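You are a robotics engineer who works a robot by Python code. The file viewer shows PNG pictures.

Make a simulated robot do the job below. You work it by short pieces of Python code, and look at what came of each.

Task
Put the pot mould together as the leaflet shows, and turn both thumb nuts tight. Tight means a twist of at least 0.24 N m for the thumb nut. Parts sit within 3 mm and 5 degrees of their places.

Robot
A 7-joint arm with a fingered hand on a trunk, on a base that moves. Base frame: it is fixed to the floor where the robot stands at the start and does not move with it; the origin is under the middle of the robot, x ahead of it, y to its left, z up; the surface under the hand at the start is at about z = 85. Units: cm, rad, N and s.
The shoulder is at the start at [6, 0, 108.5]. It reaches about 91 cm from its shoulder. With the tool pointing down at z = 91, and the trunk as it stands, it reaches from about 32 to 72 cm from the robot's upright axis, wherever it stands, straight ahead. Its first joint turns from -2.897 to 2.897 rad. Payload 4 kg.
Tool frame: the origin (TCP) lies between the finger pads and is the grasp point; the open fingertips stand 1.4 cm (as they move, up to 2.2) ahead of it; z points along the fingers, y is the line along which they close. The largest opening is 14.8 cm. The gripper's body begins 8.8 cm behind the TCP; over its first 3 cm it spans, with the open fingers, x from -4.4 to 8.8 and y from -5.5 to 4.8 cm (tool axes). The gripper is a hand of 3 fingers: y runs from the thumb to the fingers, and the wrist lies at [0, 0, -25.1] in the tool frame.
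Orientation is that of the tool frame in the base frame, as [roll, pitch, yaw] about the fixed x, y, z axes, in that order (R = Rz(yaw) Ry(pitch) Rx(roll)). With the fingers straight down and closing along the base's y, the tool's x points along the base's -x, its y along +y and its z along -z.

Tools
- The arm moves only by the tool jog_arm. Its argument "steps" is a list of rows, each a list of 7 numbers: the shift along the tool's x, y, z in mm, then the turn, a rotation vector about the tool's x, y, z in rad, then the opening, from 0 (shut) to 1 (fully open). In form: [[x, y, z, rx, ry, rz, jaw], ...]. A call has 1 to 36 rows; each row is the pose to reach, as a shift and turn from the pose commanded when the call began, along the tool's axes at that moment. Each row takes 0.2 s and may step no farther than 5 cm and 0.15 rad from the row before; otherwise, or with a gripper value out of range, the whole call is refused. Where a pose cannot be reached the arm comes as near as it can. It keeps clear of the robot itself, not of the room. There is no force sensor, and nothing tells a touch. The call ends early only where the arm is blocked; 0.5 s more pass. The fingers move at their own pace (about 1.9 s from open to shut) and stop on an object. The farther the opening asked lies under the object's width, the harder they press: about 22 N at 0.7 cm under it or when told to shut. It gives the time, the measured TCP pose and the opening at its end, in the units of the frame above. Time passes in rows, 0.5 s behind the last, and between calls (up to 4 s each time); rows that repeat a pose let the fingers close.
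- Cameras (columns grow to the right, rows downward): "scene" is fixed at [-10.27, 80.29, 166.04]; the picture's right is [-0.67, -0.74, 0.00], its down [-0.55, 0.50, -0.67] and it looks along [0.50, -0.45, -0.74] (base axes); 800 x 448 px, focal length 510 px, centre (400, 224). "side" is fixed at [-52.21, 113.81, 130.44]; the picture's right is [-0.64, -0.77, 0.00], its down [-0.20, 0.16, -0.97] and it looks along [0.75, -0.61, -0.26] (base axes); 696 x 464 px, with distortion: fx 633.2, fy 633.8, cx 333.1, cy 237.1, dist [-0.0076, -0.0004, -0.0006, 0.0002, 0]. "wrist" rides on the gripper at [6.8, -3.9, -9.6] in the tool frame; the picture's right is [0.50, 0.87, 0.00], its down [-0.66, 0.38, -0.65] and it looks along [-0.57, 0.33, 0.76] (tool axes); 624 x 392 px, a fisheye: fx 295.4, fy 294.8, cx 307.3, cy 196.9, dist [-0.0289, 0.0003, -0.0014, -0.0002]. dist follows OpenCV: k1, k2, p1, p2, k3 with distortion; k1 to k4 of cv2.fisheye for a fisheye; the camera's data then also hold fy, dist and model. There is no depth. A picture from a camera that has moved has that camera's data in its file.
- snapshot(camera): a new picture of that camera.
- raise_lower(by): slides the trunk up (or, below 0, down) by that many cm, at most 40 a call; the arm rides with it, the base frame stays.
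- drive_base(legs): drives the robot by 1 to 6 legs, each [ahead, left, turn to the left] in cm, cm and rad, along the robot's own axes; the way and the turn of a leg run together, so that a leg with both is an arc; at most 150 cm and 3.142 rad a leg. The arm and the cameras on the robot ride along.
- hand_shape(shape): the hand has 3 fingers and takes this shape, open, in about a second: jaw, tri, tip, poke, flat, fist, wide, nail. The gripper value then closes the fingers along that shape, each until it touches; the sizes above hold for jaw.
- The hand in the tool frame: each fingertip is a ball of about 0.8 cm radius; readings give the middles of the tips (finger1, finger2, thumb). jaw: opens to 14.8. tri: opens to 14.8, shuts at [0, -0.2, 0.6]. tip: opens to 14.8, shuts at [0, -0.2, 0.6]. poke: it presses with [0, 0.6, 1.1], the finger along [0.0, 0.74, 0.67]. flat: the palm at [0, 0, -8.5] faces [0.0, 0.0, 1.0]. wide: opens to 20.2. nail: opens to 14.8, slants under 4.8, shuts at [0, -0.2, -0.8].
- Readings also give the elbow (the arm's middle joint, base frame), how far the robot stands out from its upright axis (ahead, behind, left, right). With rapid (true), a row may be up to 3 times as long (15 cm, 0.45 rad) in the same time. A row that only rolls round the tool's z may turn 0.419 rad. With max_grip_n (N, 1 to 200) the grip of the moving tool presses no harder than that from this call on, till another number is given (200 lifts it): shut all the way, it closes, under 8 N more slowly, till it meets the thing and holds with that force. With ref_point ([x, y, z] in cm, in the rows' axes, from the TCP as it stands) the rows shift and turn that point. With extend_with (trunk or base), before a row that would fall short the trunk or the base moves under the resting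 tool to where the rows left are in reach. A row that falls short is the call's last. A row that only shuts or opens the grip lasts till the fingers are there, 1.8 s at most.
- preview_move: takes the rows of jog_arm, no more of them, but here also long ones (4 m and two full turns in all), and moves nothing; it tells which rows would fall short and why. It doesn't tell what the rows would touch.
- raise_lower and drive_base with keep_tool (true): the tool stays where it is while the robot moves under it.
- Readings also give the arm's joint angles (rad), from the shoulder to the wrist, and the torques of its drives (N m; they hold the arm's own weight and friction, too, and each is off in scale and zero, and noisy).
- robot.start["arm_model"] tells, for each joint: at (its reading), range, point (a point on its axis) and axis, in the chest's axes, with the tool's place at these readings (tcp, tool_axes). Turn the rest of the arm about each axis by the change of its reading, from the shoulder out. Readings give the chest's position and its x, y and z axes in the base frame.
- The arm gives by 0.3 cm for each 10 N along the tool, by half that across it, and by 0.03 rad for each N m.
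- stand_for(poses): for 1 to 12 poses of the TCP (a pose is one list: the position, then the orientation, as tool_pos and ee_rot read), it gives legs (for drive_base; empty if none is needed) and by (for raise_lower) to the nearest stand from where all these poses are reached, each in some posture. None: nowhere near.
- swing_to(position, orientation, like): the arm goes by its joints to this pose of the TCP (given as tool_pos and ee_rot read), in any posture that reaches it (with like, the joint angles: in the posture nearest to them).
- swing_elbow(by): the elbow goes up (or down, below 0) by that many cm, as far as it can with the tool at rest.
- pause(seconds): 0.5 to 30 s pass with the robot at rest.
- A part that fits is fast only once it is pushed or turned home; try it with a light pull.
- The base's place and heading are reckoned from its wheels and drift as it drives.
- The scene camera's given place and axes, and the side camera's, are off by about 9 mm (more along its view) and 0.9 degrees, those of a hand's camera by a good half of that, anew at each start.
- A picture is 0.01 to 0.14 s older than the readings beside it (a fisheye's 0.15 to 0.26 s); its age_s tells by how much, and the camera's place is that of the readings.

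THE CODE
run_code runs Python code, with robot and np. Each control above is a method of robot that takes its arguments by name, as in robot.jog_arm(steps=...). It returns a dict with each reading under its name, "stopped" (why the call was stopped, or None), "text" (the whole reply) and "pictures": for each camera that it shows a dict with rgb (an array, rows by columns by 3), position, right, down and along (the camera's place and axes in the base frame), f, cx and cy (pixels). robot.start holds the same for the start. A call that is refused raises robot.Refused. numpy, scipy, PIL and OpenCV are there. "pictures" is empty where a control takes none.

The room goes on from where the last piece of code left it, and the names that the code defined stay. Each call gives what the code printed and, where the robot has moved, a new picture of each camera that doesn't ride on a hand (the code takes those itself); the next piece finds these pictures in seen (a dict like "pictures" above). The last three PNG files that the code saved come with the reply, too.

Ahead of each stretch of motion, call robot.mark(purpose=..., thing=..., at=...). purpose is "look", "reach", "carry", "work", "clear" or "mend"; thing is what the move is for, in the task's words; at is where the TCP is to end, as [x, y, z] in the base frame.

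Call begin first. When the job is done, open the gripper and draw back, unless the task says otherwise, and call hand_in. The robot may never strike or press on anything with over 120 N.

Request:
begin()

```text
The code runs in /workdir/runs/start0.
time_s: 0.0
tool_pos: [35.63, -1.73, 113.53]
ee_rot: [3.141, 0.002, -3.139]
grip_width: 14.78
shape: jaw
fingertips: [[7.12, 4.13, 0.62], [-7.14, 4.09, 0.62], [-0.02, -8.2, 0.62]]
joint angles: [-0.51, -0.215, -0.478, 1.983, -0.101, 1.351, -1.506]
joint torques: [-0.18, -3.13, 0.59, -6.34, 0.02, 0.05, 0.05]
elbow: [3.25, -3.42, 141.82]
trunk travel left (down, up): [-52.0, 7.0]
robot x, y, heading: [-0.12, -0.08, 0.004]
stands out: [43.9, 28.5, 34.2, 26.1]
chest position: [0.01, -0.01, 108.46]
chest axes: [[1.0, 0.0, 0.0], [0.0, 1.0, -0.0001], [0.0, 0.0001, 1.0]]
at 0 s; pictures: scene, side
```

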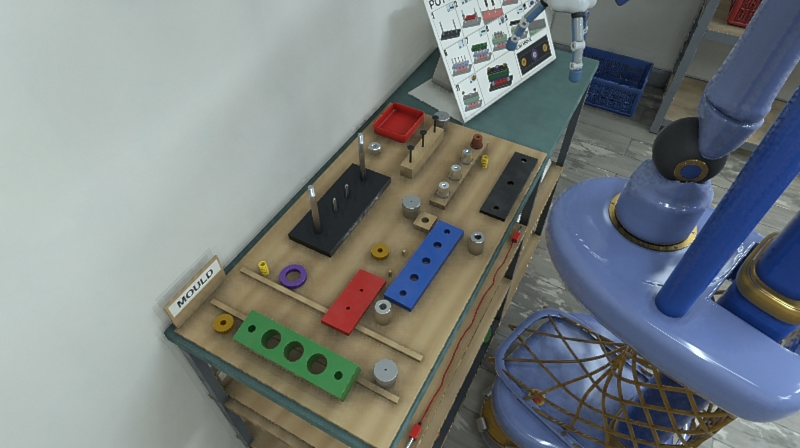

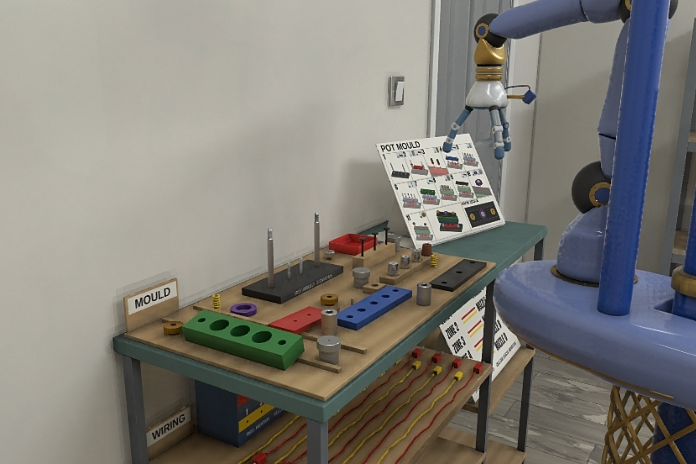

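```python
import numpy as np, cv2, json
from PIL import Image
print(robot.start.keys())
print(robot.start['arm_model'])
for k,v in robot.start['pictures'].items():
    print(k,{a:b for a,b in v.items() if a!='rgb'})
w=robot.snapshot(camera='wrist')
print(w.keys())
print(w['text'])
p=w['pictures']['wrist']
print({a:b for a,b in p.items() if a!='rgb'})
def save(name,rgb,box=None,s=1):
    im=Image.fromarray(np.asarray(rgb).astype(np.uint8))
    if box: im=im.crop(box)
    if s!=1: im=im.resize((int(im.width*s),int(im.height*s)),Image.LANCZOS)
    im.save(name)
save('w0.png',p['rgb'],s=2)
save('sc0.png',robot.start['pictures']['scene']['rgb'],(150,80,570,440),3.5)
save('sd0.png',robot.start['pictures']['side']['rgb'],(360,120,520,260),7)
```

```text
dict_keys(['stopped', 'text', 'time_s', 'tool_pos', 'ee_rot', 'grip_width', 'shape', 'fingertips', 'joint angles', 'joint torques', 'elbow', 'trunk travel left (down, up)', 'robot x, y, heading', 'stands out', 'chest position', 'chest axes', 'pictures', 'arm_model'])
{'at': [-0.51051, -0.2145, -0.47805, 1.98252, -0.10053, 1.35123, -1.50692], 'range': [[-2.86234, 2.86234], [-1.46608, 2.05949], [-2.56563, 2.56563], [0.03491, 2.56563], [-2.86234, 2.86234], [-2.00713, 2.00713], [-3.00197, 3.00197]], 'point': [[6.0, 0.0, -16.17], [6.0, -0.01, 0.02], [4.13, -1.06, 9.89], [3.34, -3.43, 33.6], [14.23, -3.1, 34.89], [35.65, -1.73, 30.1], [35.65, -1.73, 23.1]], 'axis': [[0.0, 0.0001, -1.0], [-0.4886, 0.8725, 0.0001], [-0.1857, -0.104, 0.9771], [-0.0417, 0.9943, 0.0979], [0.974, 0.0623, -0.2178], [-0.0638, 0.998, 0.0], [0.0001, 0.0, -1.0]], 'slides': [False, False, False, False, False, False, False], 'tcp': [35.65, -1.73, 5.03], 'tool_axes': [[-1.0, -0.0001, -0.0001], [-0.0001, 1.0, 0.0], [0.0001, 0.0, -1.0]]}
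scene {'position': array([-10.27,  80.29, 166.04]), 'right': array([-0.6703, -0.7421,  0.    ]), 'down': array([-0.5514,  0.498 , -0.6693]), 'along': array([ 0.4967, -0.4486, -0.743 ]), 'f': 510.4, 'cx': 400.0, 'cy': 224.0, 'age_s': 0.088}
wrist {'position': array([ 28.83,  -5.68, 123.26]), 'right': array([-0.5001,  0.866 ,  0.001 ]), 'down': array([0.6551, 0.3776, 0.6543]), 'along': array([ 0.5663,  0.3279, -0.7561]), 'f': 295.4, 'cx': 307.3, 'cy': 196.9, 'fy': 294.8, 'dist': array([-0.0289,  0.0003, -0.0014, -0.0002]), 'model': 'fisheye', 'age_s': 0.176}
side {'position': array([-52.21, 113.81, 130.44]), 'right': array([-0.6355, -0.7721,  0.    ]), 'down': array([-0.1989,  0.1637, -0.9663]), 'along': array([ 0.7461, -0.614 , -0.2576]), 'f': 633.2, 'cx': 333.1, 'cy': 237.1, 'fy': 633.8, 'dist': array([-0.0076, -0.0004, -0.0006,  0.0002,  0.    ]), 'model': 'radial', 'age_s': 0.092}
dict_keys(['stopped', 'text', 'taken', 'pictures'])
taken
{'position': array([ 28.83,  -5.68, 123.26]), 'right': array([-0.5001,  0.866 ,  0.001 ]), 'down': array([0.6551, 0.3776, 0.6543]), 'along': array([ 0.5663,  0.3279, -0.7561]), 'f': 295.4, 'cx': 307.3, 'cy': 196.9, 'fy': 294.8, 'dist': array([-0.0289,  0.0003, -0.0014, -0.0002]), 'model': 'fisheye', 'age_s': 0.176}
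at 0 s; pictures: w0.png, sc0.png, sd0.png
```

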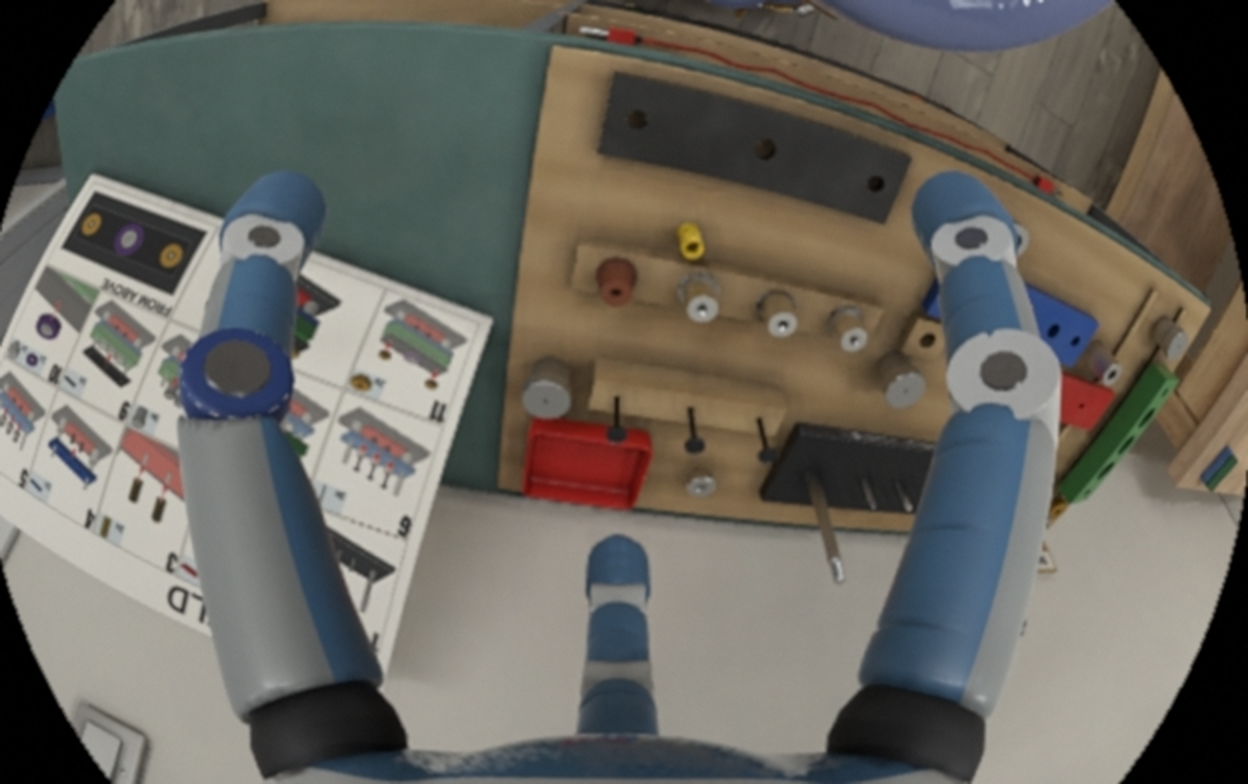

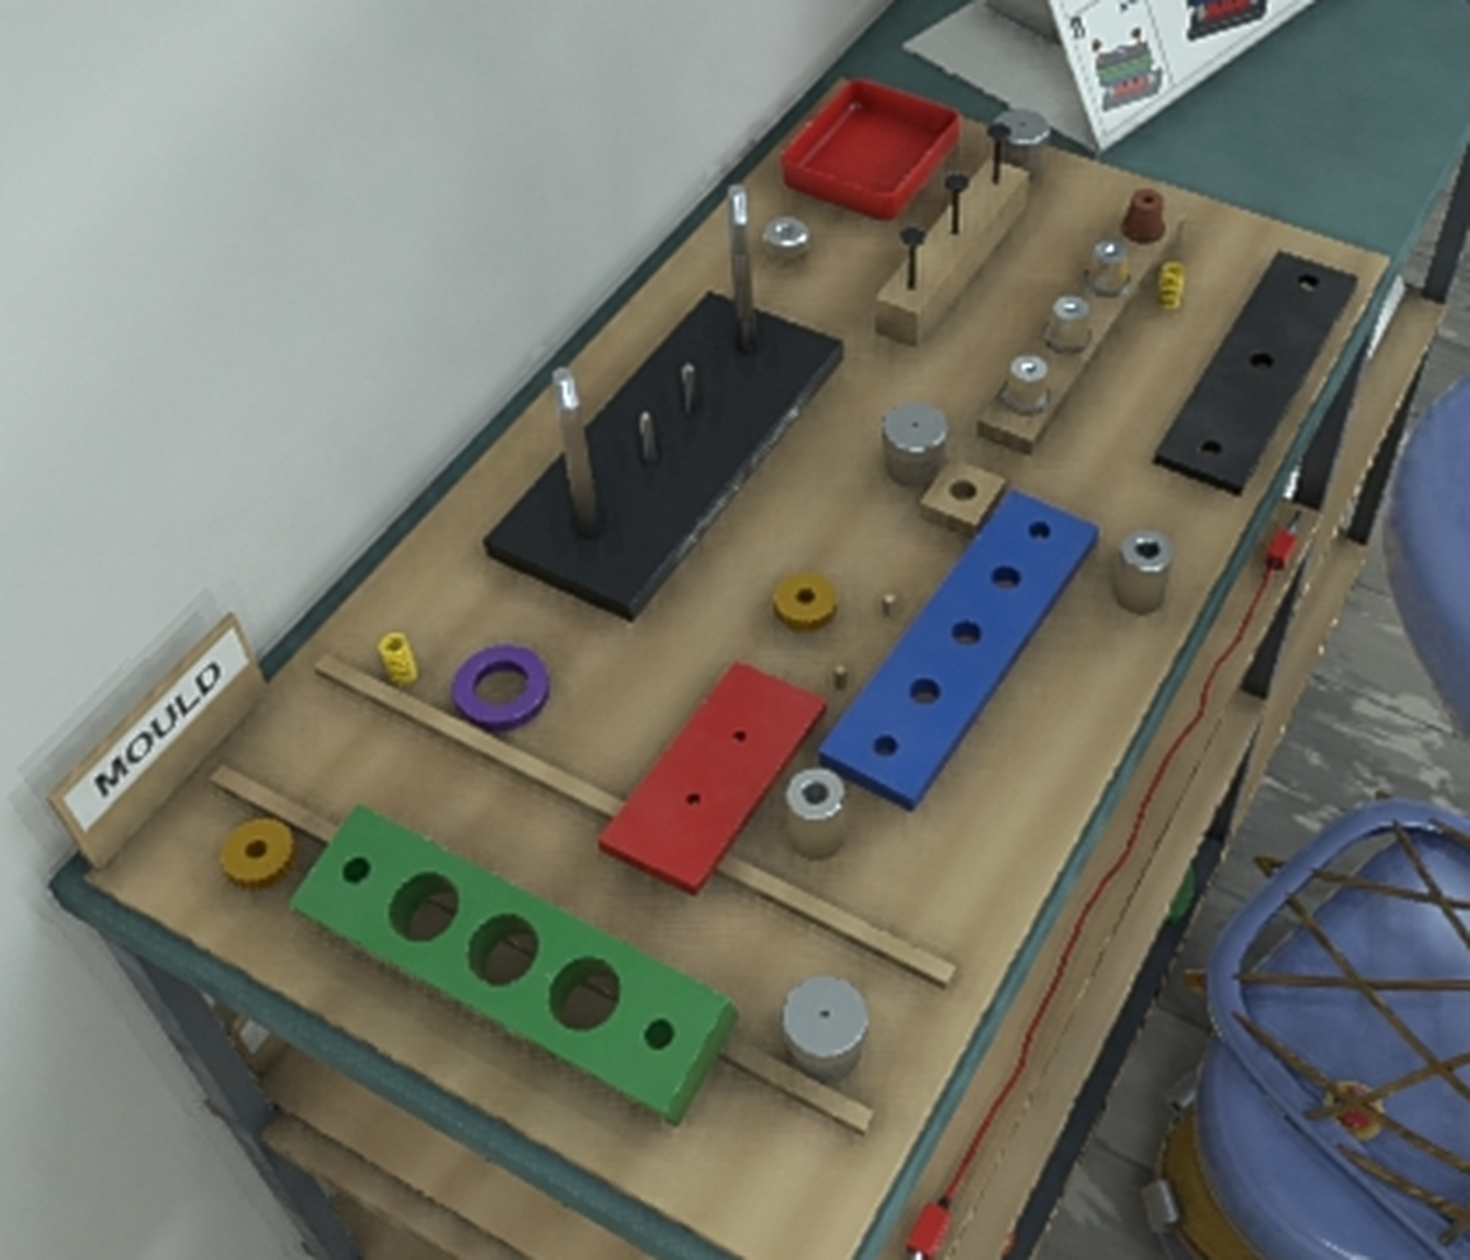

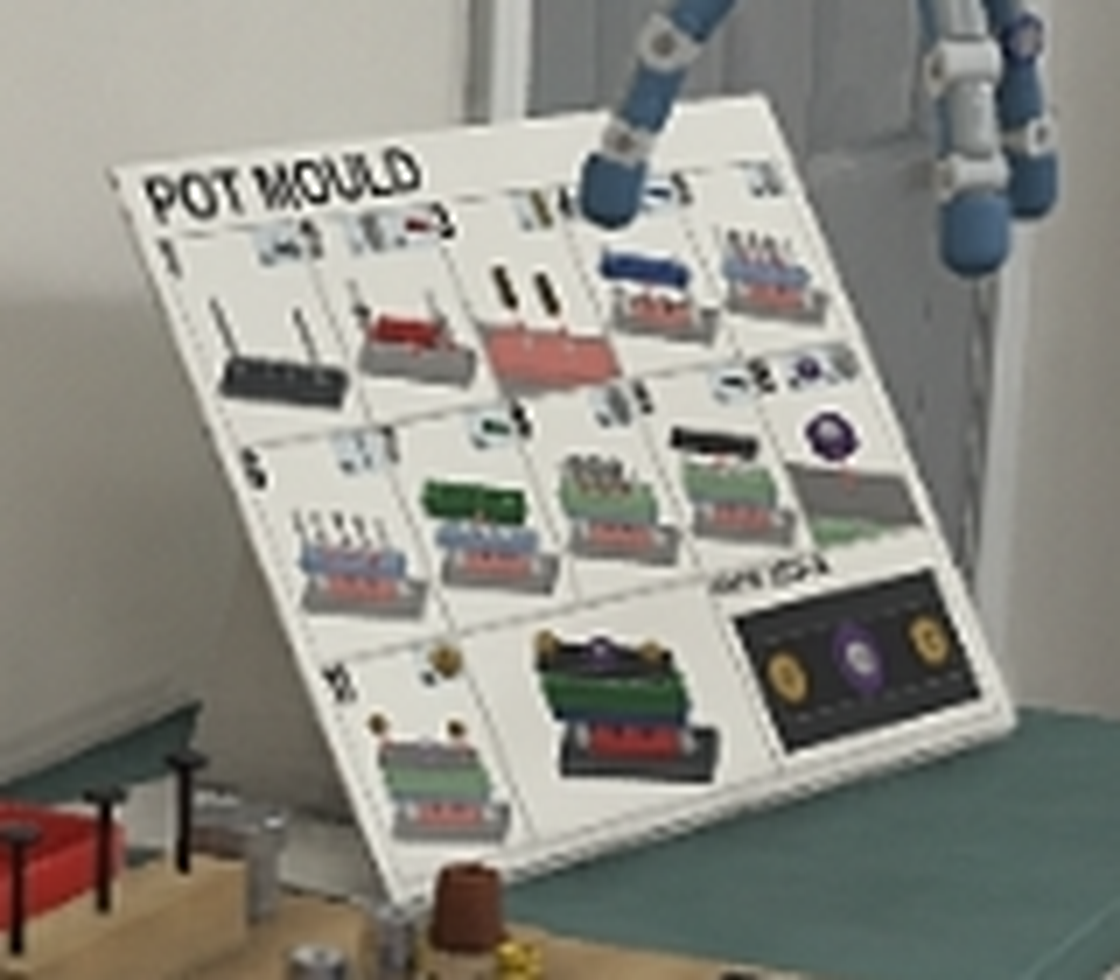

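```python
from scipy.spatial.transform import Rotation as Rot
def cam_R(c): return np.array([c['right'],c['down'],c['along']],float)
def proj(c,P):
    P=np.atleast_2d(np.asarray(P,float))
    X=(P-c['position'])@cam_R(c).T
    fx=c['f']; fy=c.get('fy',fx)
    m=c.get('model')
    if m=='fisheye':
        r=np.hypot(X[:,0],X[:,1]); th=np.arctan2(r,X[:,2]); k=c['dist']
        td=th*(1+k[0]*th**2+k[1]*th**4+k[2]*th**6+k[3]*th**8)
        s=td/np.maximum(r,1e-9)
        x=X[:,0]*s; y=X[:,1]*s
    else:
        x=X[:,0]/X[:,2]; y=X[:,1]/X[:,2]
        if m=='radial':
            k1,k2,p1,p2,k3=c['dist']; r2=x*x+y*y
            d=1+k1*r2+k2*r2**2+k3*r2**3
            x,y=x*d+2*p1*x*y+p2*(r2+2*x*x), y*d+p1*(r2+2*y*y)+2*p2*x*y
    return np.stack([fx*x+c['cx'],fy*y+c['cy']],1)
def ray(c,uv):
    uv=np.atleast_2d(np.asarray(uv,float))
    fx=c['f']; fy=c.get('fy',fx)
    x=(uv[:,0]-c['cx'])/fx; y=(uv[:,1]-c['cy'])/fy
    m=c.get('model')
    if m=='fisheye':
        td=np.hypot(x,y); th=td.copy(); k=c['dist']
        for _ in range(20): th=td/(1+k[0]*th**2+k[1]*th**4+k[2]*th**6+k[3]*th**8)
        s=np.sin(th)/np.maximum(td,1e-9)
        d=np.stack([x*s,y*s,np.cos(th)],1)
    else:
        if m=='radial':
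            k1,k2,p1,p2,k3=c['dist']; x0,y0=x.copy(),y.copy()
            for _ in range(10):
                r2=x*x+y*y; dd=1+k1*r2+k2*r2**2+k3*r2**3
                x,y=(x0-2*p1*x*y-p2*(r2+2*x*x))/dd,(y0-p1*(r2+2*y*y)-2*p2*x*y)/dd
        d=np.stack([x,y,np.ones_like(x)],1)
    d=d@cam_R(c)
    return d/np.linalg.norm(d,axis=1,keepdims=True)
def onz(c,uv,z):
    d=ray(c,uv); t=(z-c['position'][2])/d[:,2]
    return np.squeeze(c['position']+d*t[:,None])
def tri(obs):
    A=np.zeros((3,3)); b=np.zeros(3); L=[]
    for c,uv in obs:
        d=ray(c,uv)[0]; M=np.eye(3)-np.outer(d,d); A+=M; b+=M@c['position']; L.append((M,c['position']))
    P=np.linalg.solve(A,b)
    return P,[round(float(np.linalg.norm(M@(P-o))),2) for M,o in L]
S0=robot.start['pictures']['scene']; D0=robot.start['pictures']['side']; W0=p
np.set_printoptions(precision=2,suppress=True,linewidth=160)
a=[robot.snapshot(camera='side')['pictures']['side']['rgb'].astype(float) for i in range(6)]
print(np.std(a,0).mean())
Dm=np.mean(a,0)
a=[robot.snapshot(camera='scene')['pictures']['scene']['rgb'].astype(float) for i in range(6)]
print(np.std(a,0).mean())
Sm=np.mean(a,0)
a=[robot.snapshot(camera='wrist')['pictures']['wrist']['rgb'].astype(float) for i in range(6)]
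print(np.std(a,0).mean())
Wm=np.mean(a,0)
save('sd1.png',Dm,(140,195,500,395),4.2)
save('sc1.png',Sm,(410,0,570,130),8)
save('w1.png',Wm[::-1,::-1],(370,40,624,320),4.5)
```

```text
0.663071233959126
0.6805147330573411
4.241912546375548
at 0 s; pictures: sd1.png, sc1.png, w1.png
```

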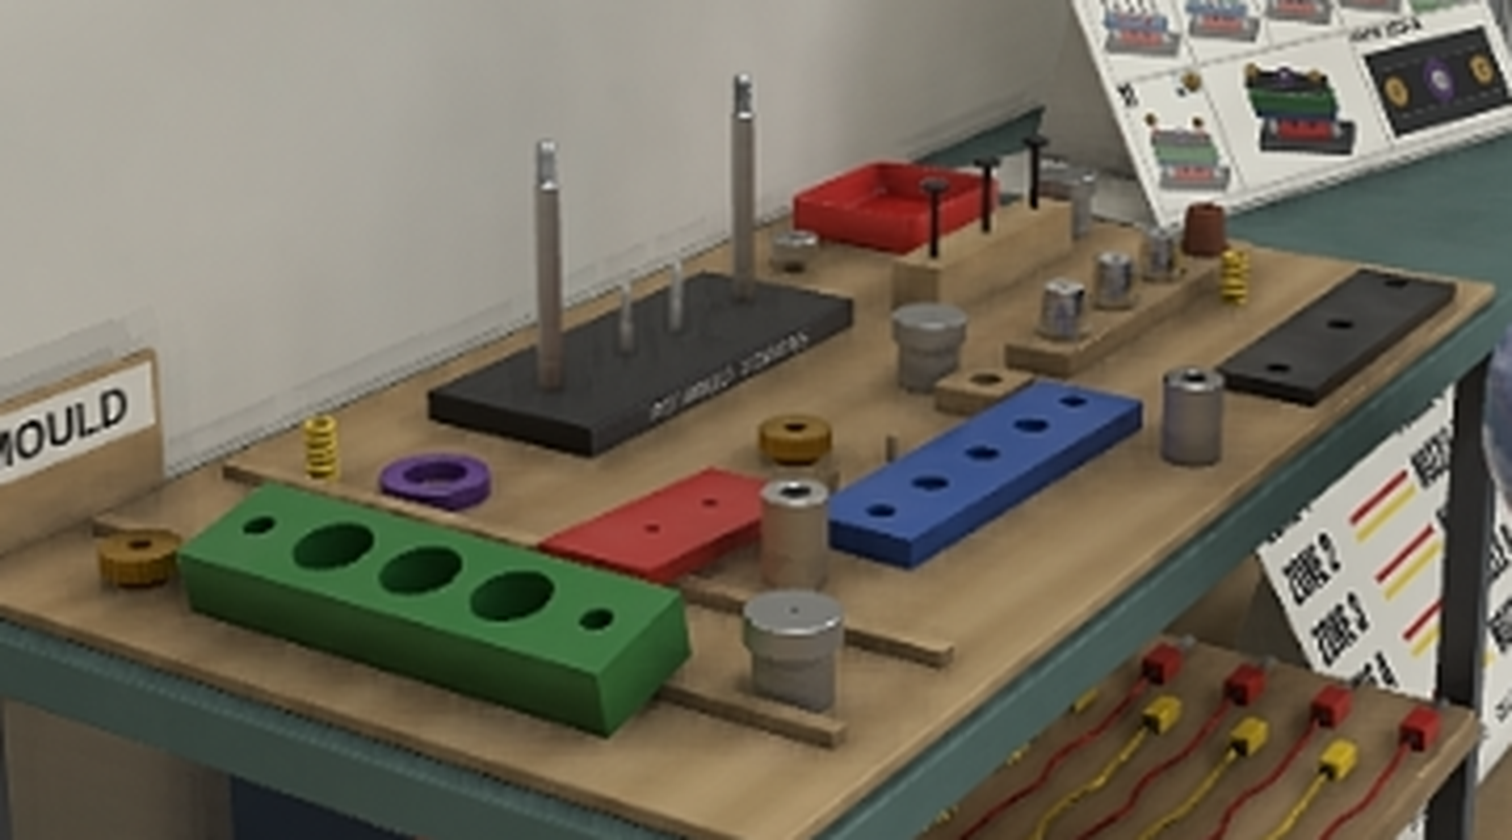

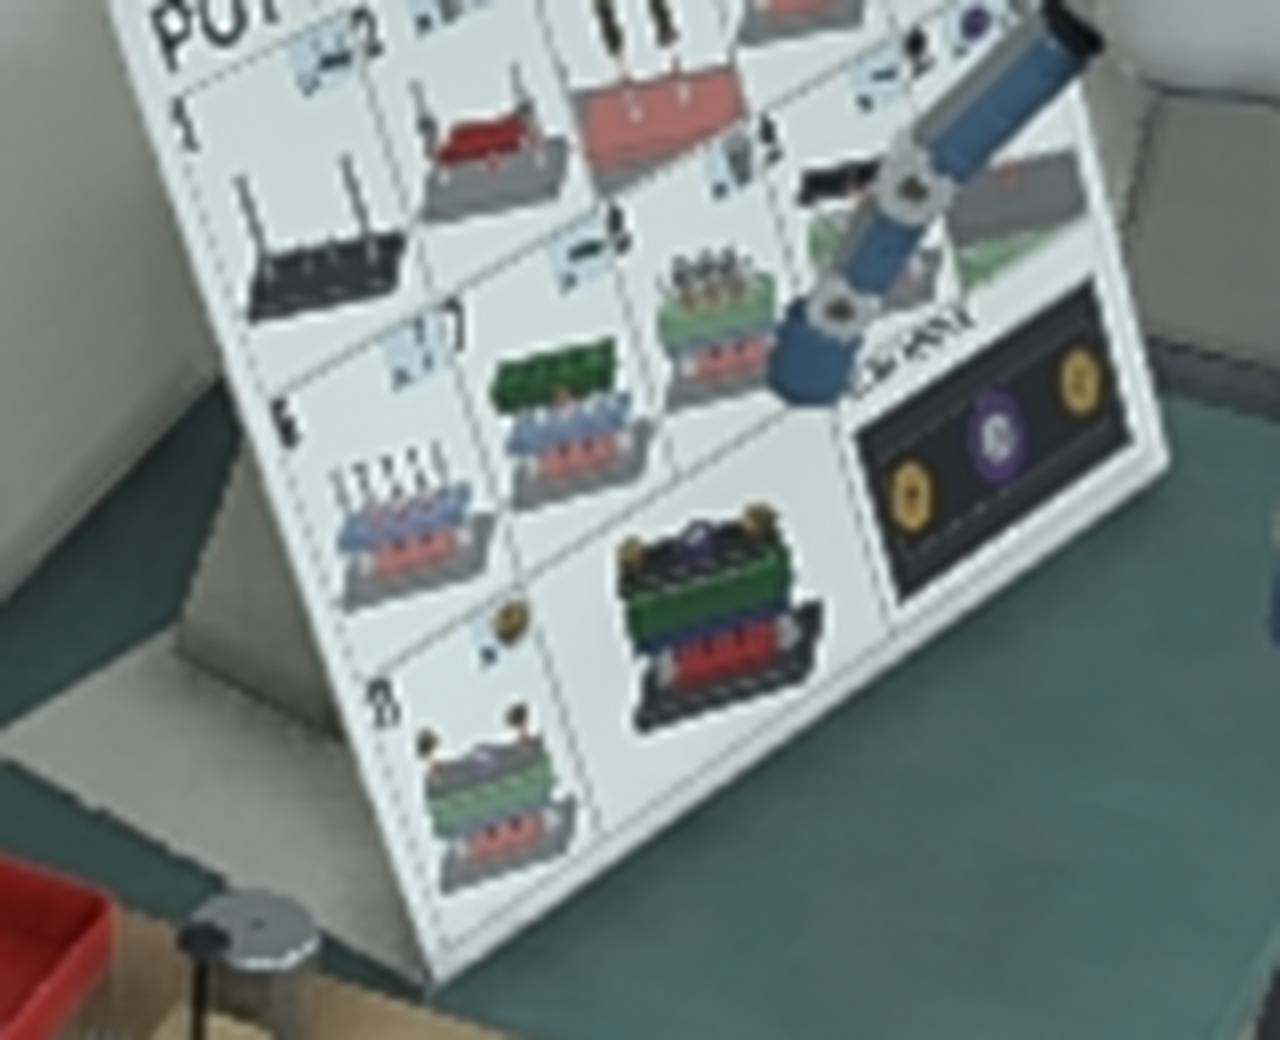

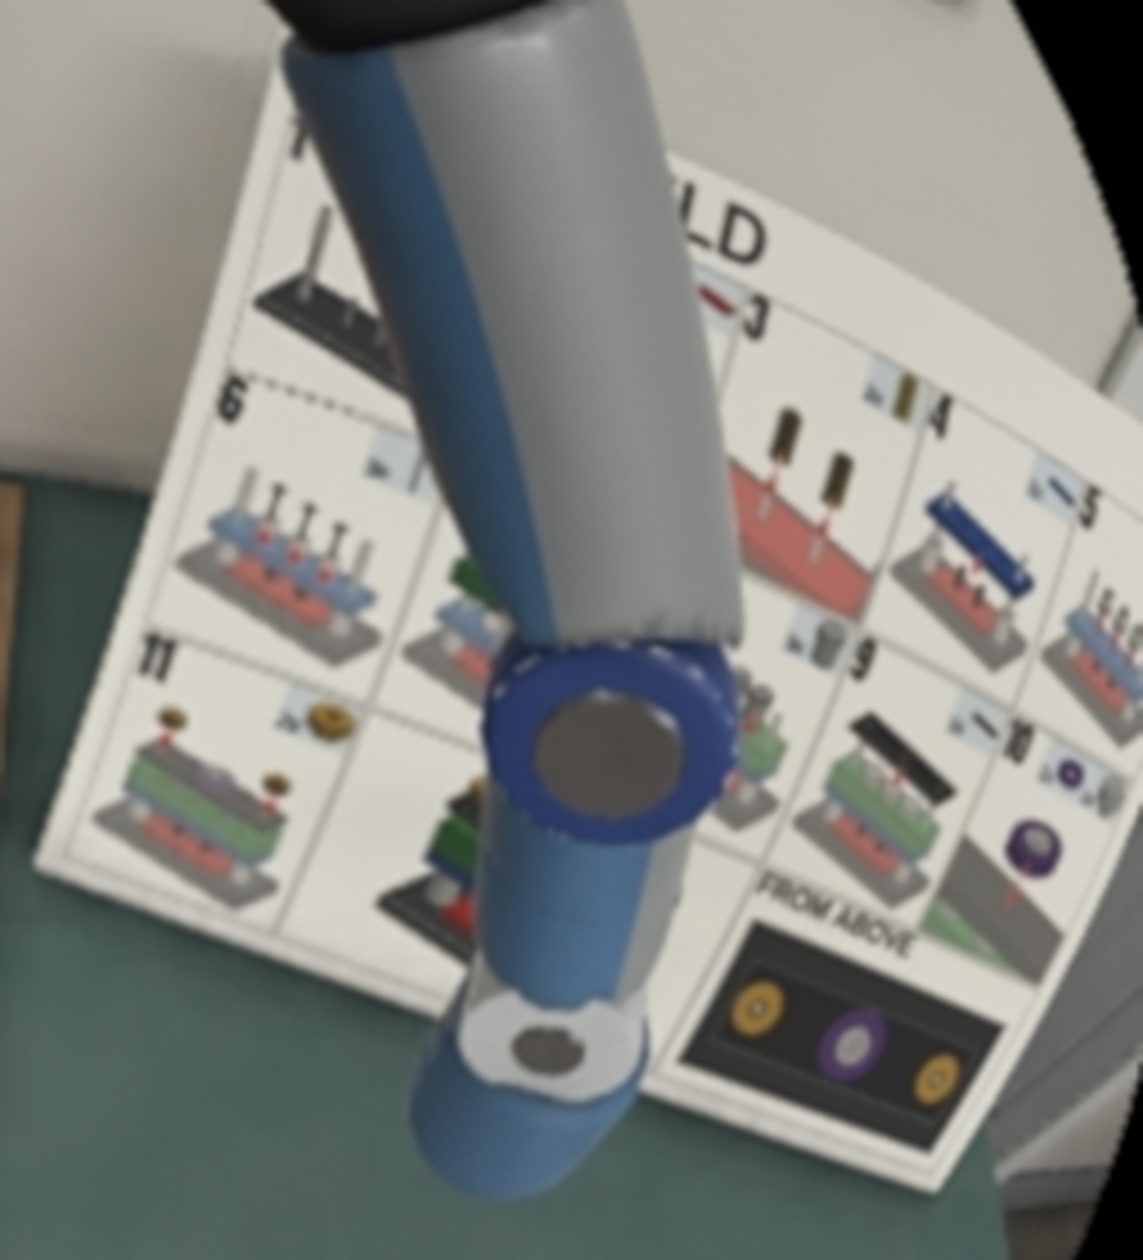

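```python
def sc(x,y): return (150+x/3.5,80+y/3.5)
def sd(x,y): return (140+x/4.2,195+y/4.2)
def wr(x,y): return (x/2,y/2)
F={
'pilL_top':(sc(564,374),sd(546,142),None),
'pilR_top':(sc(738,189),sd(743,75),wr(840,580)),
'pilL_bot':(sc(587,528),sd(551,386),None),
'pilR_bot':(sc(746,347),sd(744,297),wr(813,478)),
'pinL_top':(sc(645,414),sd(625,284),None),
'pinR_top':(sc(688,366),sd(676,261),None),
'base_c1':(sc(486,541),sd(429,393),None),
'base_c2':(sc(630,607),sd(592,429),None),
'base_c3':(sc(843,342),sd(853,299),wr(799,424)),
'base_c4':(sc(711,292),sd(706,273),wr(761,496)),
'blue_h1':(sc(885,746),sd(881,511),wr(1076,338)),
'blue_h2':(sc(925,690),sd(931,483),wr(1054,331)),
'blue_h3':(sc(966,632),sd(982,453),None),
'blue_h4':(sc(1006,577),sd(1031,425),None),
'blue_h5':(sc(1039,530),sd(1073,401),None),
'top_h1':(sc(1211,447),sd(1277,368),wr(876,184)),
'top_h2':(sc(1261,360),sd(1340,324),wr(766,149)),
'top_h3':(sc(1308,281),sd(1396,284),wr(638,120)),
'red_h1':(sc(693,799),sd(652,528),wr(1081,406)),
'red_h2':(sc(740,736),sd(710,503),None),
'grn_h1':(sc(356,869),sd(259,525),None),
'grn_h2':(sc(424,906),sd(334,545),None),
'grn_h3':(sc(503,949),sd(421,570),None),
'grn_h4':(sc(585,992),sd(512,595),None),
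'grn_h5':(sc(659,1033),sd(597,619),None),
'nutA':(sc(805,596),sd(796,428),None),
'nutB':(sc(256,849),sd(140,545),None),
'slvA':(sc(1147,550),sd(1193,377),None),
'slvB':(sc(816,792),sd(795,491),wr(1110,374)),
'insA':(sc(914,425),sd(930,316),wr(905,388)),
'insB':(sc(825,1014),sd(794,610),wr(1176,346)),
'insC':(sc(1023,125),None,wr(545,401)),
'core1':(sc(1028,369),sd(1064,285),wr(854,339)),
'core2':(sc(1071,307),sd(1114,257),wr(782,324)),
'core3':(sc(1110,251),sd(1160,232),wr(702,309)),
'pot':(sc(1148,199),sd(1205,207),wr(616,292)),
'ej1':(sc(912,236),sd(934,186),wr(768,456)),
'ej2':(sc(956,182),sd(987,162),wr(695,446)),
'ej3':(sc(998,131),sd(1035,142),wr(616,435)),
'sprA':(sc(1172,269),sd(1236,254),wr(692,248)),
'sprB':(sc(394,641),sd(319,421),None),
'ring':(sc(501,682),sd(435,472),None),
'bush':(sc(786,231),sd(794,238),wr(700,486)),
'wood_h':(sc(963,489),sd(986,379),wr(928,340)),
}
for k,(a,b,c) in F.items():
    o=[(cc,u) for cc,u in zip((S0,D0,W0),(a,b,c)) if u is not None]
    print(k,*tri(o))
```

```text
pilL_top [52.1  45.48 99.21] [0.78, 0.78]
pilR_top [ 55.38  30.55 100.32] [1.54, 0.8, 0.85]
pilL_bot [52.02 45.72 86.89] [0.86, 0.86]
pilR_bot [55.31 30.85 88.38] [1.37, 1.0, 0.55]
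pinL_top [54.46 39.31 90.26] [0.77, 0.77]
pinR_top [56.05 34.85 90.25] [0.74, 0.74]
base_c1 [55.26 50.68 86.78] [0.84, 0.84]
base_c2 [45.67 47.52 86.86] [0.72, 0.72]
base_c3 [51.77 25.72 87.76] [1.6, 0.52, 1.13]
base_c4 [60.96 28.98 87.82] [1.69, 0.79, 0.99]
blue_h1 [28.13 44.11 87.67] [0.83, 0.41, 0.5]
blue_h2 [29.32 40.26 87.79] [0.8, 0.58, 0.4]
blue_h3 [32.06 34.68 86.48] [0.35, 0.35]
blue_h4 [33.48 30.13 86.38] [0.32, 0.32]
blue_h5 [34.77 26.05 86.29] [0.33, 0.33]
top_h1 [30.92 15.38 87.55] [0.98, 0.82, 0.45]
top_h2 [33.53  7.48 87.67] [1.17, 0.93, 0.51]
top_h3 [36.18 -0.38 87.76] [1.29, 1.02, 0.54]
red_h1 [32.22 53.52 88.01] [0.79, 0.55, 0.32]
red_h2 [34.86 48.56 86.73] [0.52, 0.52]
grn_h1 [39.55 68.19 89.45] [0.85, 0.85]
grn_h2 [35.65 66.9  89.48] [0.77, 0.77]
grn_h3 [31.31 65.44 89.43] [0.67, 0.67]
grn_h4 [27.02 63.95 89.41] [0.56, 0.56]
grn_h5 [23.16 62.68 89.4 ] [0.51, 0.51]
nutA [39.87 39.66 86.67] [0.55, 0.55]
nutB [45.08 70.95 87.58] [0.95, 0.95]
slvA [28.19 24.52 88.97] [0.17, 0.17]
slvB [27.38 49.56 90.13] [0.65, 0.42, 0.32]
insA [42.16 28.87 90.03] [1.25, 0.67, 0.7]
insB [18.49 56.84 89.87] [0.45, 0.36, 0.16]
insC [57.5   4.45 91.28] [1.22, 1.22]
core1 [40.82 20.84 90.45] [1.17, 0.72, 0.59]
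core2 [42.75 15.15 90.54] [1.29, 0.81, 0.64]
core3 [44.67  9.59 90.57] [1.39, 0.9, 0.67]
pot [46.47  3.99 90.63] [1.48, 0.91, 0.73]
ej1 [51.55 20.38 93.53] [1.5, 0.89, 0.74]
ej2 [53.44 14.73 93.58] [1.6, 0.93, 0.8]
ej3 [55.4   9.09 93.53] [1.7, 1.0, 0.85]
sprA [41.59  6.84 89.5 ] [1.37, 0.92, 0.64]
sprB [51.11 59.05 88.49] [0.88, 0.88]
ring [46.33 55.79 86.59] [0.78, 0.78]
bush [61.85 21.96 88.45] [1.65, 0.87, 0.89]
wood_h [38.07 28.82 87.86] [1.11, 0.72, 0.56]
at 0 s; pictures: none, as the robot has not moved
```

```python
def sdl(x,y): return (360+x/7,120+y/7)
def scl(x,y): return (410+x/8,y/8)
L={'bl':(scl(432,992),sdl(398,920),wr(492,320)),'br':(scl(1170,462),sdl(1016,724),wr(92,176)),'tl':(None,sdl(108,167),wr(384,680)),'tr':(None,sdl(762,94),None)}
for k,(a,b,c) in L.items():
    o=[(cc,u) for cc,u in zip((S0,D0,W0),(a,b,c)) if u is not None]
    if len(o)>1: print(k,*tri(o))
print('board corner',*tri([(S0,sc(1388,260)),(D0,sd(1495,287)),(W0,wr(553,47))]))
print('board near corner',onz(S0,(378,444),86), onz(D0,(324,402),86))
print('bench edge',onz(S0,[(598,60),(530,200),(392,445)],85))
save('sc2.png',Sm,None,2)
save('sd2.png',Dm,None,2)
```

```text
bl [55.63 -1.9  85.92] [1.76, 1.29, 0.74]
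br [ 58.72 -43.66  86.1 ] [2.25, 1.17, 1.45]
tl [ 69.02  -0.55 110.7 ] [0.65, 0.65]
board corner [34.63 -7.17 86.62] [1.31, 1.06, 0.55]
board near corner [12.07 64.62 86.  ] [ 9.18 64.92 86.  ]
bench edge [[ 53.26 -57.32  85.  ]
 [ 29.81   5.    85.  ]
 [ 10.79  62.92  85.  ]]
at 0 s; pictures: sc2.png, sd2.png
```

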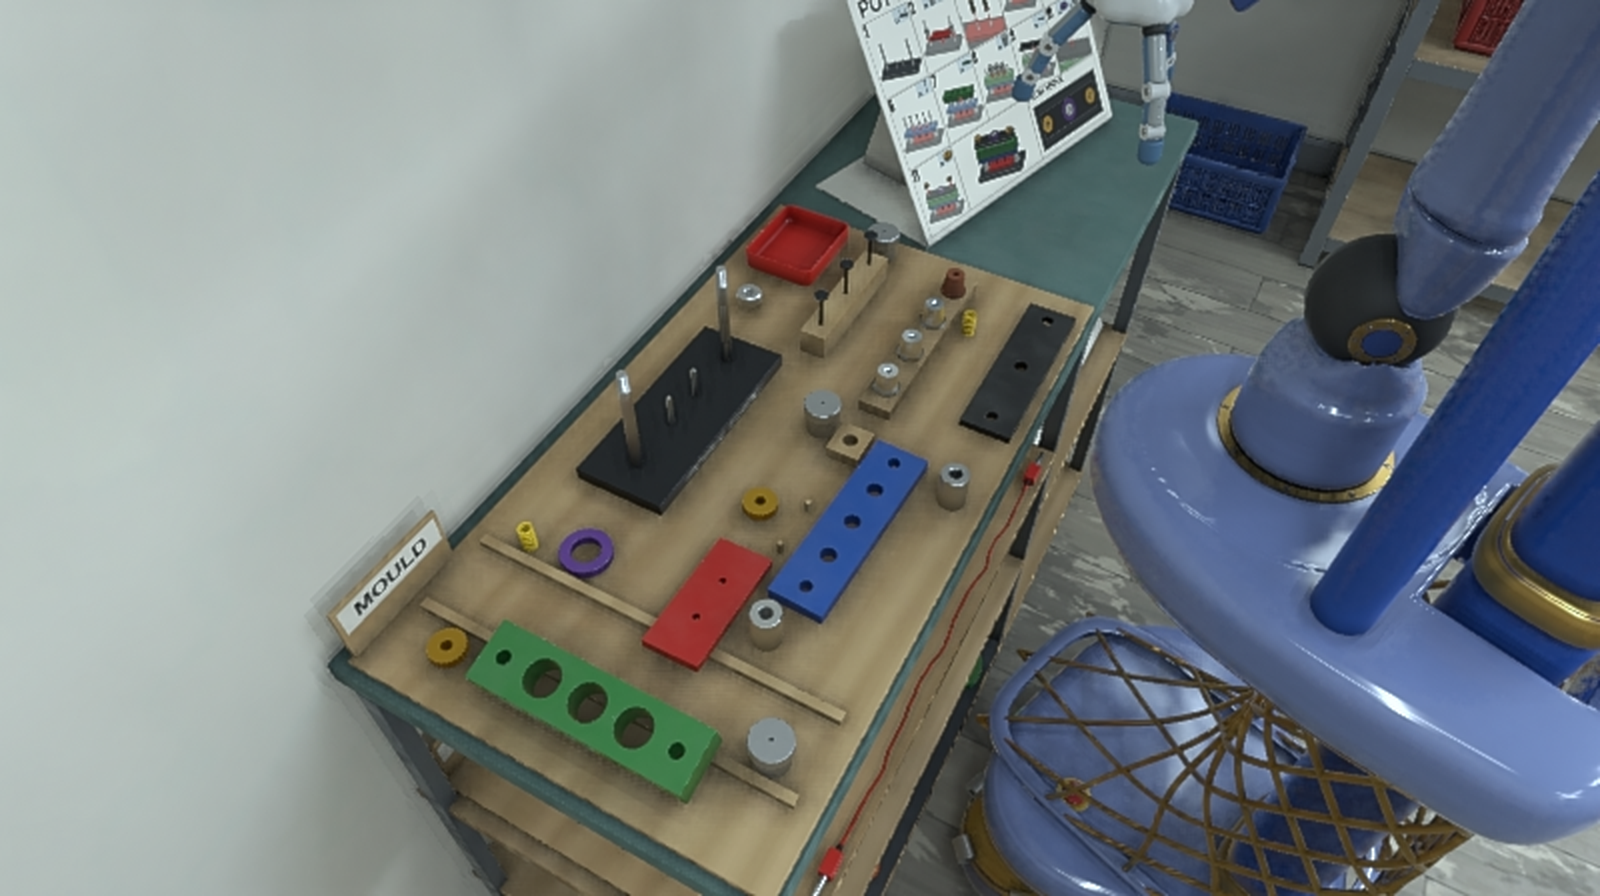

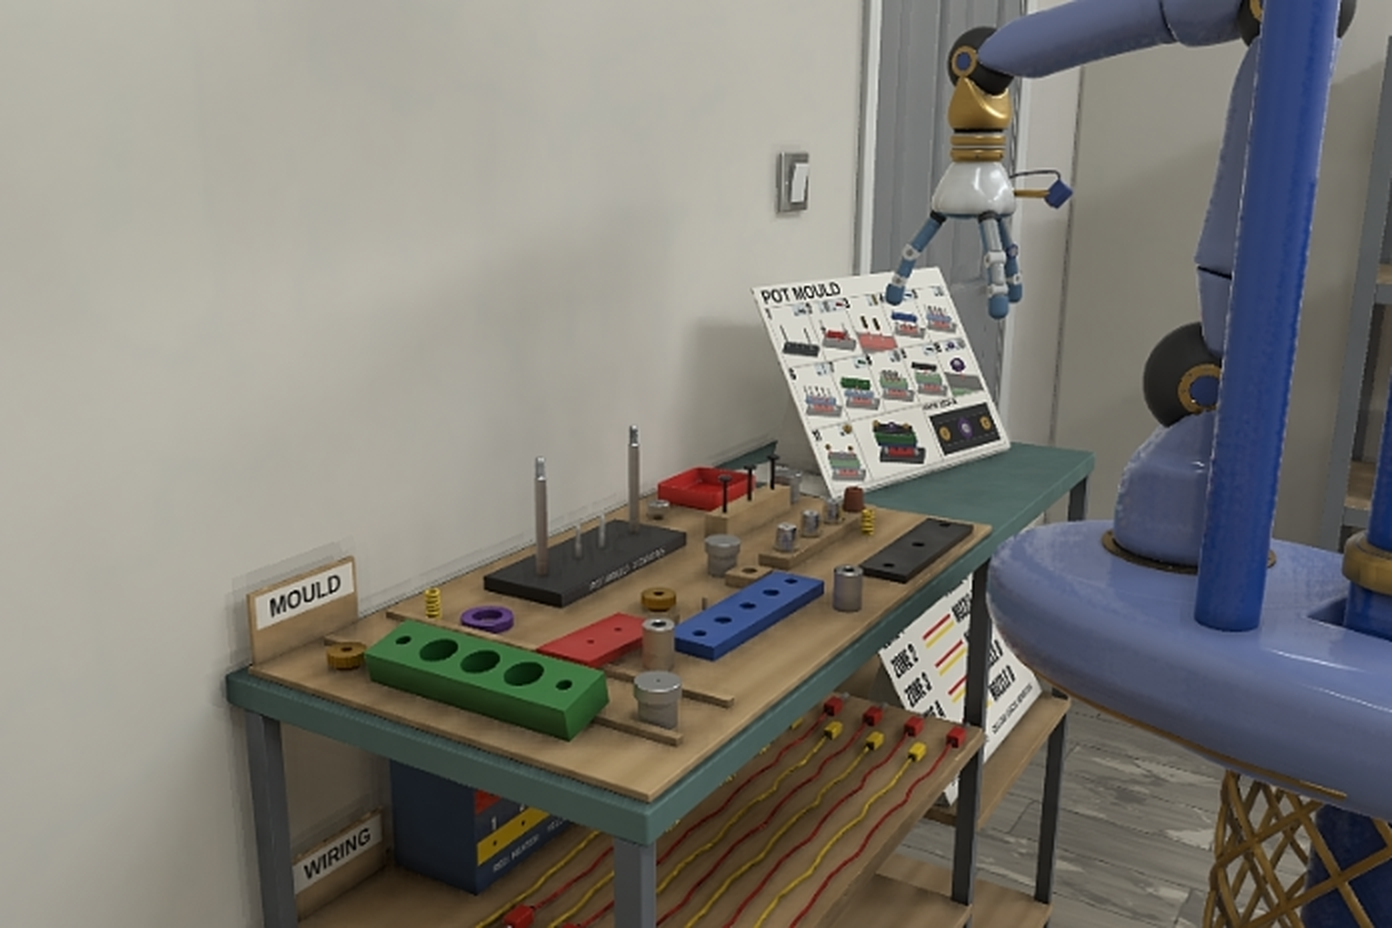

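```python
def Rz(a): return Rot.from_euler('z',a).as_matrix()
RD=np.diag([-1.,1,-1])
def Rdown(yaw): return Rz(yaw)@RD      # yaw = direction of the thumb->fingers axis minus 90deg
def pose_of(r): return np.array(r['tool_pos'],float), Rot.from_euler('xyz',r['ee_rot']).as_matrix()
class St: pass
st=St(); st.p=np.array([35.64,-1.73,113.5]); st.R=RD.copy(); st.jaw=1.0; st.last=robot.start
def rows_for(poses):
    rows=[]
    for P,R,j in poses:
        d=st.R.T@(np.asarray(P)-st.p)*10
        rv=Rot.from_matrix(st.R.T@R).as_rotvec()
        rows.append([float(x) for x in (*d,*rv,min(1,max(0,j)))])
    return rows
def show(r,keys=('time_s','tool_pos','ee_rot','grip_width','fingertips','joint angles','joint torques')):
    print({k:r.get(k) for k in keys}, 'STOPPED: '+str(r['stopped']) if r.get('stopped') else '')
def jog(poses,quiet=False,**kw):
    r=robot.jog_arm(steps=rows_for(poses),**kw)
    st.p=np.array(poses[-1][0],float); st.R=poses[-1][1].copy(); st.jaw=poses[-1][2]; st.last=r
    if r.get('stopped'):
        print(r['text']); st.p,st.R=pose_of(r)
    elif not quiet: show(r)
    return r
def path(wps,vmax=4.0,wmax=0.13,blend=0.0,start=None,ease=True):
    """flowing path through waypoints (P,R,jaw); returns rows of poses"""
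    p0,R0,j0=start if start is not None else (st.p,st.R,st.jaw)
    pts=[(np.array(p0,float),R0,j0)]+[(np.array(P,float),R,j) for P,R,j in wps]
    segs=[]
    for a,b in zip(pts[:-1],pts[1:]):
        rv=Rot.from_matrix(a[1].T@b[1]).as_rotvec()
        wm=0.33 if np.linalg.norm(rv[:2])<1e-3 and wmax>=0.13 and np.linalg.norm(b[0]-a[0])<1e-6 else wmax
        segs.append((max(np.linalg.norm(b[0]-a[0])/vmax,np.linalg.norm(rv)/wm,1e-6),rv))
    T=np.concatenate([[0],np.cumsum([s[0] for s in segs])])
    def at(t):
        t=min(max(t,0),T[-1]); i=min(np.searchsorted(T,t,side='right')-1,len(segs)-1); s=(t-T[i])/segs[i][0]
        a,b=pts[i],pts[i+1]
        return a[0]+(b[0]-a[0])*s, a[1]@Rot.from_rotvec(segs[i][1]*s).as_matrix(), a[2]+(b[2]-a[2])*s
    tot=T[-1]
    if ease and tot>1.2:
        n=int(np.ceil(tot+1.0)); w=np.ones(n); w[0]=0.5; w[-1]=0.4
        while w.sum()<tot: w=np.insert(w,1,1.0)
    else:
        w=np.ones(max(1,int(np.ceil(tot))))
    ts=np.cumsum(w)/w.sum()*tot
    return [at(t) for t in ts]
def go(wps,vmax=4.0,wmax=0.13,quiet=False,**kw):
    ps=path(wps,vmax,wmax)
    r=None
    while ps:
        r=jog(ps[:36],quiet=quiet,**kw); ps=ps[36:]
        if r.get('stopped'): break
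    return r
def prev(wps):
    r=robot.preview_move(steps=rows_for(wps)); print(r['text']); return r
PICS=[]
def snap(n=4,cam='wrist',tag=''):
    a=[robot.snapshot(camera=cam)['pictures'][cam] for i in range(n+(cam=='wrist'))]
    if cam=='wrist': a=a[1:]
    c=dict(a[-1]); c['rgb']=np.mean([x['rgb'].astype(np.float32) for x in a],0); c['tag']=tag; c['cam']=cam
    c['read']={k:v for k,v in st.last.items() if k not in('pictures','text','arm_model')}; c['cmd']=(st.p.copy(),st.R.copy())
    PICS.append(c); return c
W0=dict(W0); W0['rgb']=Wm; W0['tag']='start'; W0['cam']='wrist'; W0['read']={k:v for k,v in robot.start.items() if k not in('pictures','text','arm_model')}; W0['cmd']=(st.p.copy(),st.R.copy()); PICS.append(W0)
CAMT=np.array([6.8,-3.93,-9.7])
Rl=Rz(0.07)@Rot.from_euler('y',-np.radians(26)).as_matrix()@Rdown(-np.radians(30))
print('axis',Rl@np.array([-0.566,0.327,0.756]))
Pl=np.array([42,-27,112.])-Rl@CAMT
print(Pl,[Pl+Rl@np.array(t) for t in robot.start['fingertips']])
prev([(Pl,Rl,1)])
print(onz(S0,[(485,410),(487,380)],12), tri([(S0,(547,225)),(D0,(495,292))]))
```

```text
axis [ 0.92  0.06 -0.39]
[ 53.28 -26.21 106.72] [array([ 49.38, -19.32, 104.37]), array([ 60.93, -25.7 , 109.77]), array([ 50.39, -33.54, 104.38])]
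every row is in reach
fingertips at the last pose, as now bent (base frame): [[49.4, -19.4, 104.4], [60.9, -25.7, 109.8], [50.4, -33.5, 104.4]]
[[18.47 19.31 12.  ]
 [24.5  11.54 12.  ]] (array([22.51,  8.63, 85.4 ]), [0.01, 0.01])
at 0 s; pictures: scene, side
```

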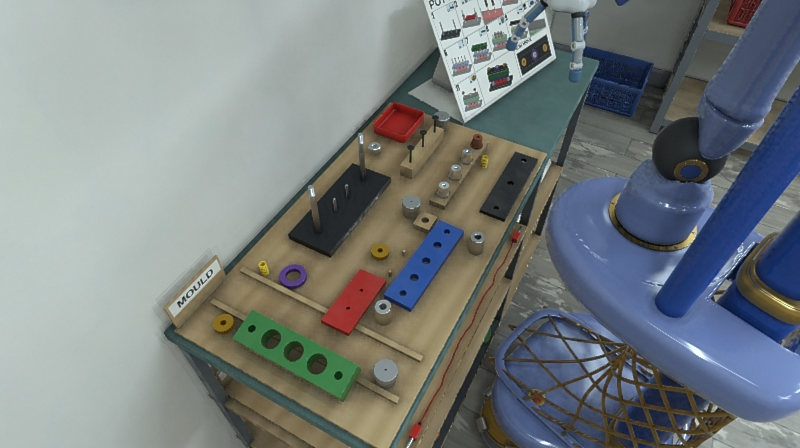

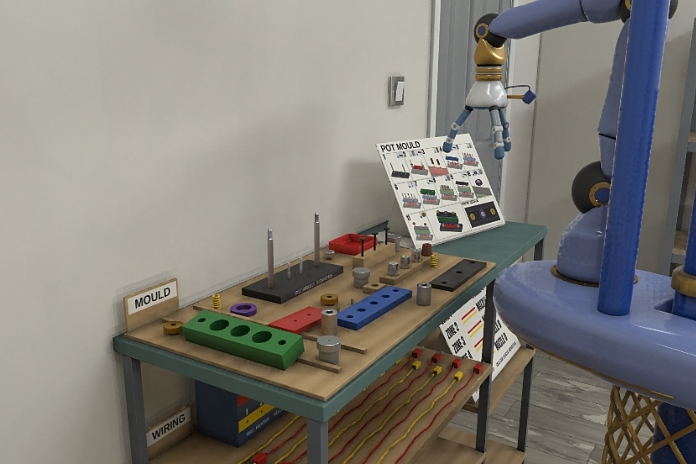

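```python
robot.mark(purpose='look',thing='leaflet',at=[float(x) for x in Pl])
go([(Pl,Rl,1)])
print(st.last['text'])
c=snap(10,tag='leaflet')
save('l0.png',c['rgb'][::-1,::-1],None,2.4)
save('l1.png',c['rgb'][::-1,::-1],(130,130,500,392),4.2)
```

```text
{'time_s': 2.3, 'tool_pos': [53.2, -26.52, 106.64], 'ee_rot': [2.904, 0.385, 2.641], 'grip_width': 14.78, 'fingertips': [[7.12, 4.13, 0.62], [-7.14, 4.09, 0.62], [-0.02, -8.2, 0.62]], 'joint angles': [0.073, 0.412, -0.74, 1.663, 0.744, 0.962, -2.222], 'joint torques': [-0.59, -11.48, -2.31, -6.23, 0.42, -0.21, 0.01]} 
time_s: 2.3
tool_pos: [53.2, -26.52, 106.64]
ee_rot: [2.904, 0.385, 2.641]
grip_width: 14.78
shape: jaw
fingertips: [[7.12, 4.13, 0.62], [-7.14, 4.09, 0.62], [-0.02, -8.2, 0.62]]
joint angles: [0.073, 0.412, -0.74, 1.663, 0.744, 0.962, -2.222]
joint torques: [-0.59, -11.48, -2.31, -6.23, 0.42, -0.21, 0.01]
elbow: [22.0, -3.55, 138.32]
joints allow a turn about the tool's z of: [5.411, -0.873]
trunk travel left (down, up): [-52.0, 7.0]
robot x, y, heading: [-0.12, -0.08, 0.004]
stands out: [61.9, 28.5, 34.2, 34.9]
chest position: [0.01, -0.02, 108.46]
chest axes: [[1.0, 0.0, 0.0], [0.0, 1.0, 0.0], [0.0, 0.0, 1.0]]
at 2 s; pictures: scene, side, l0.png, l1.png
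```

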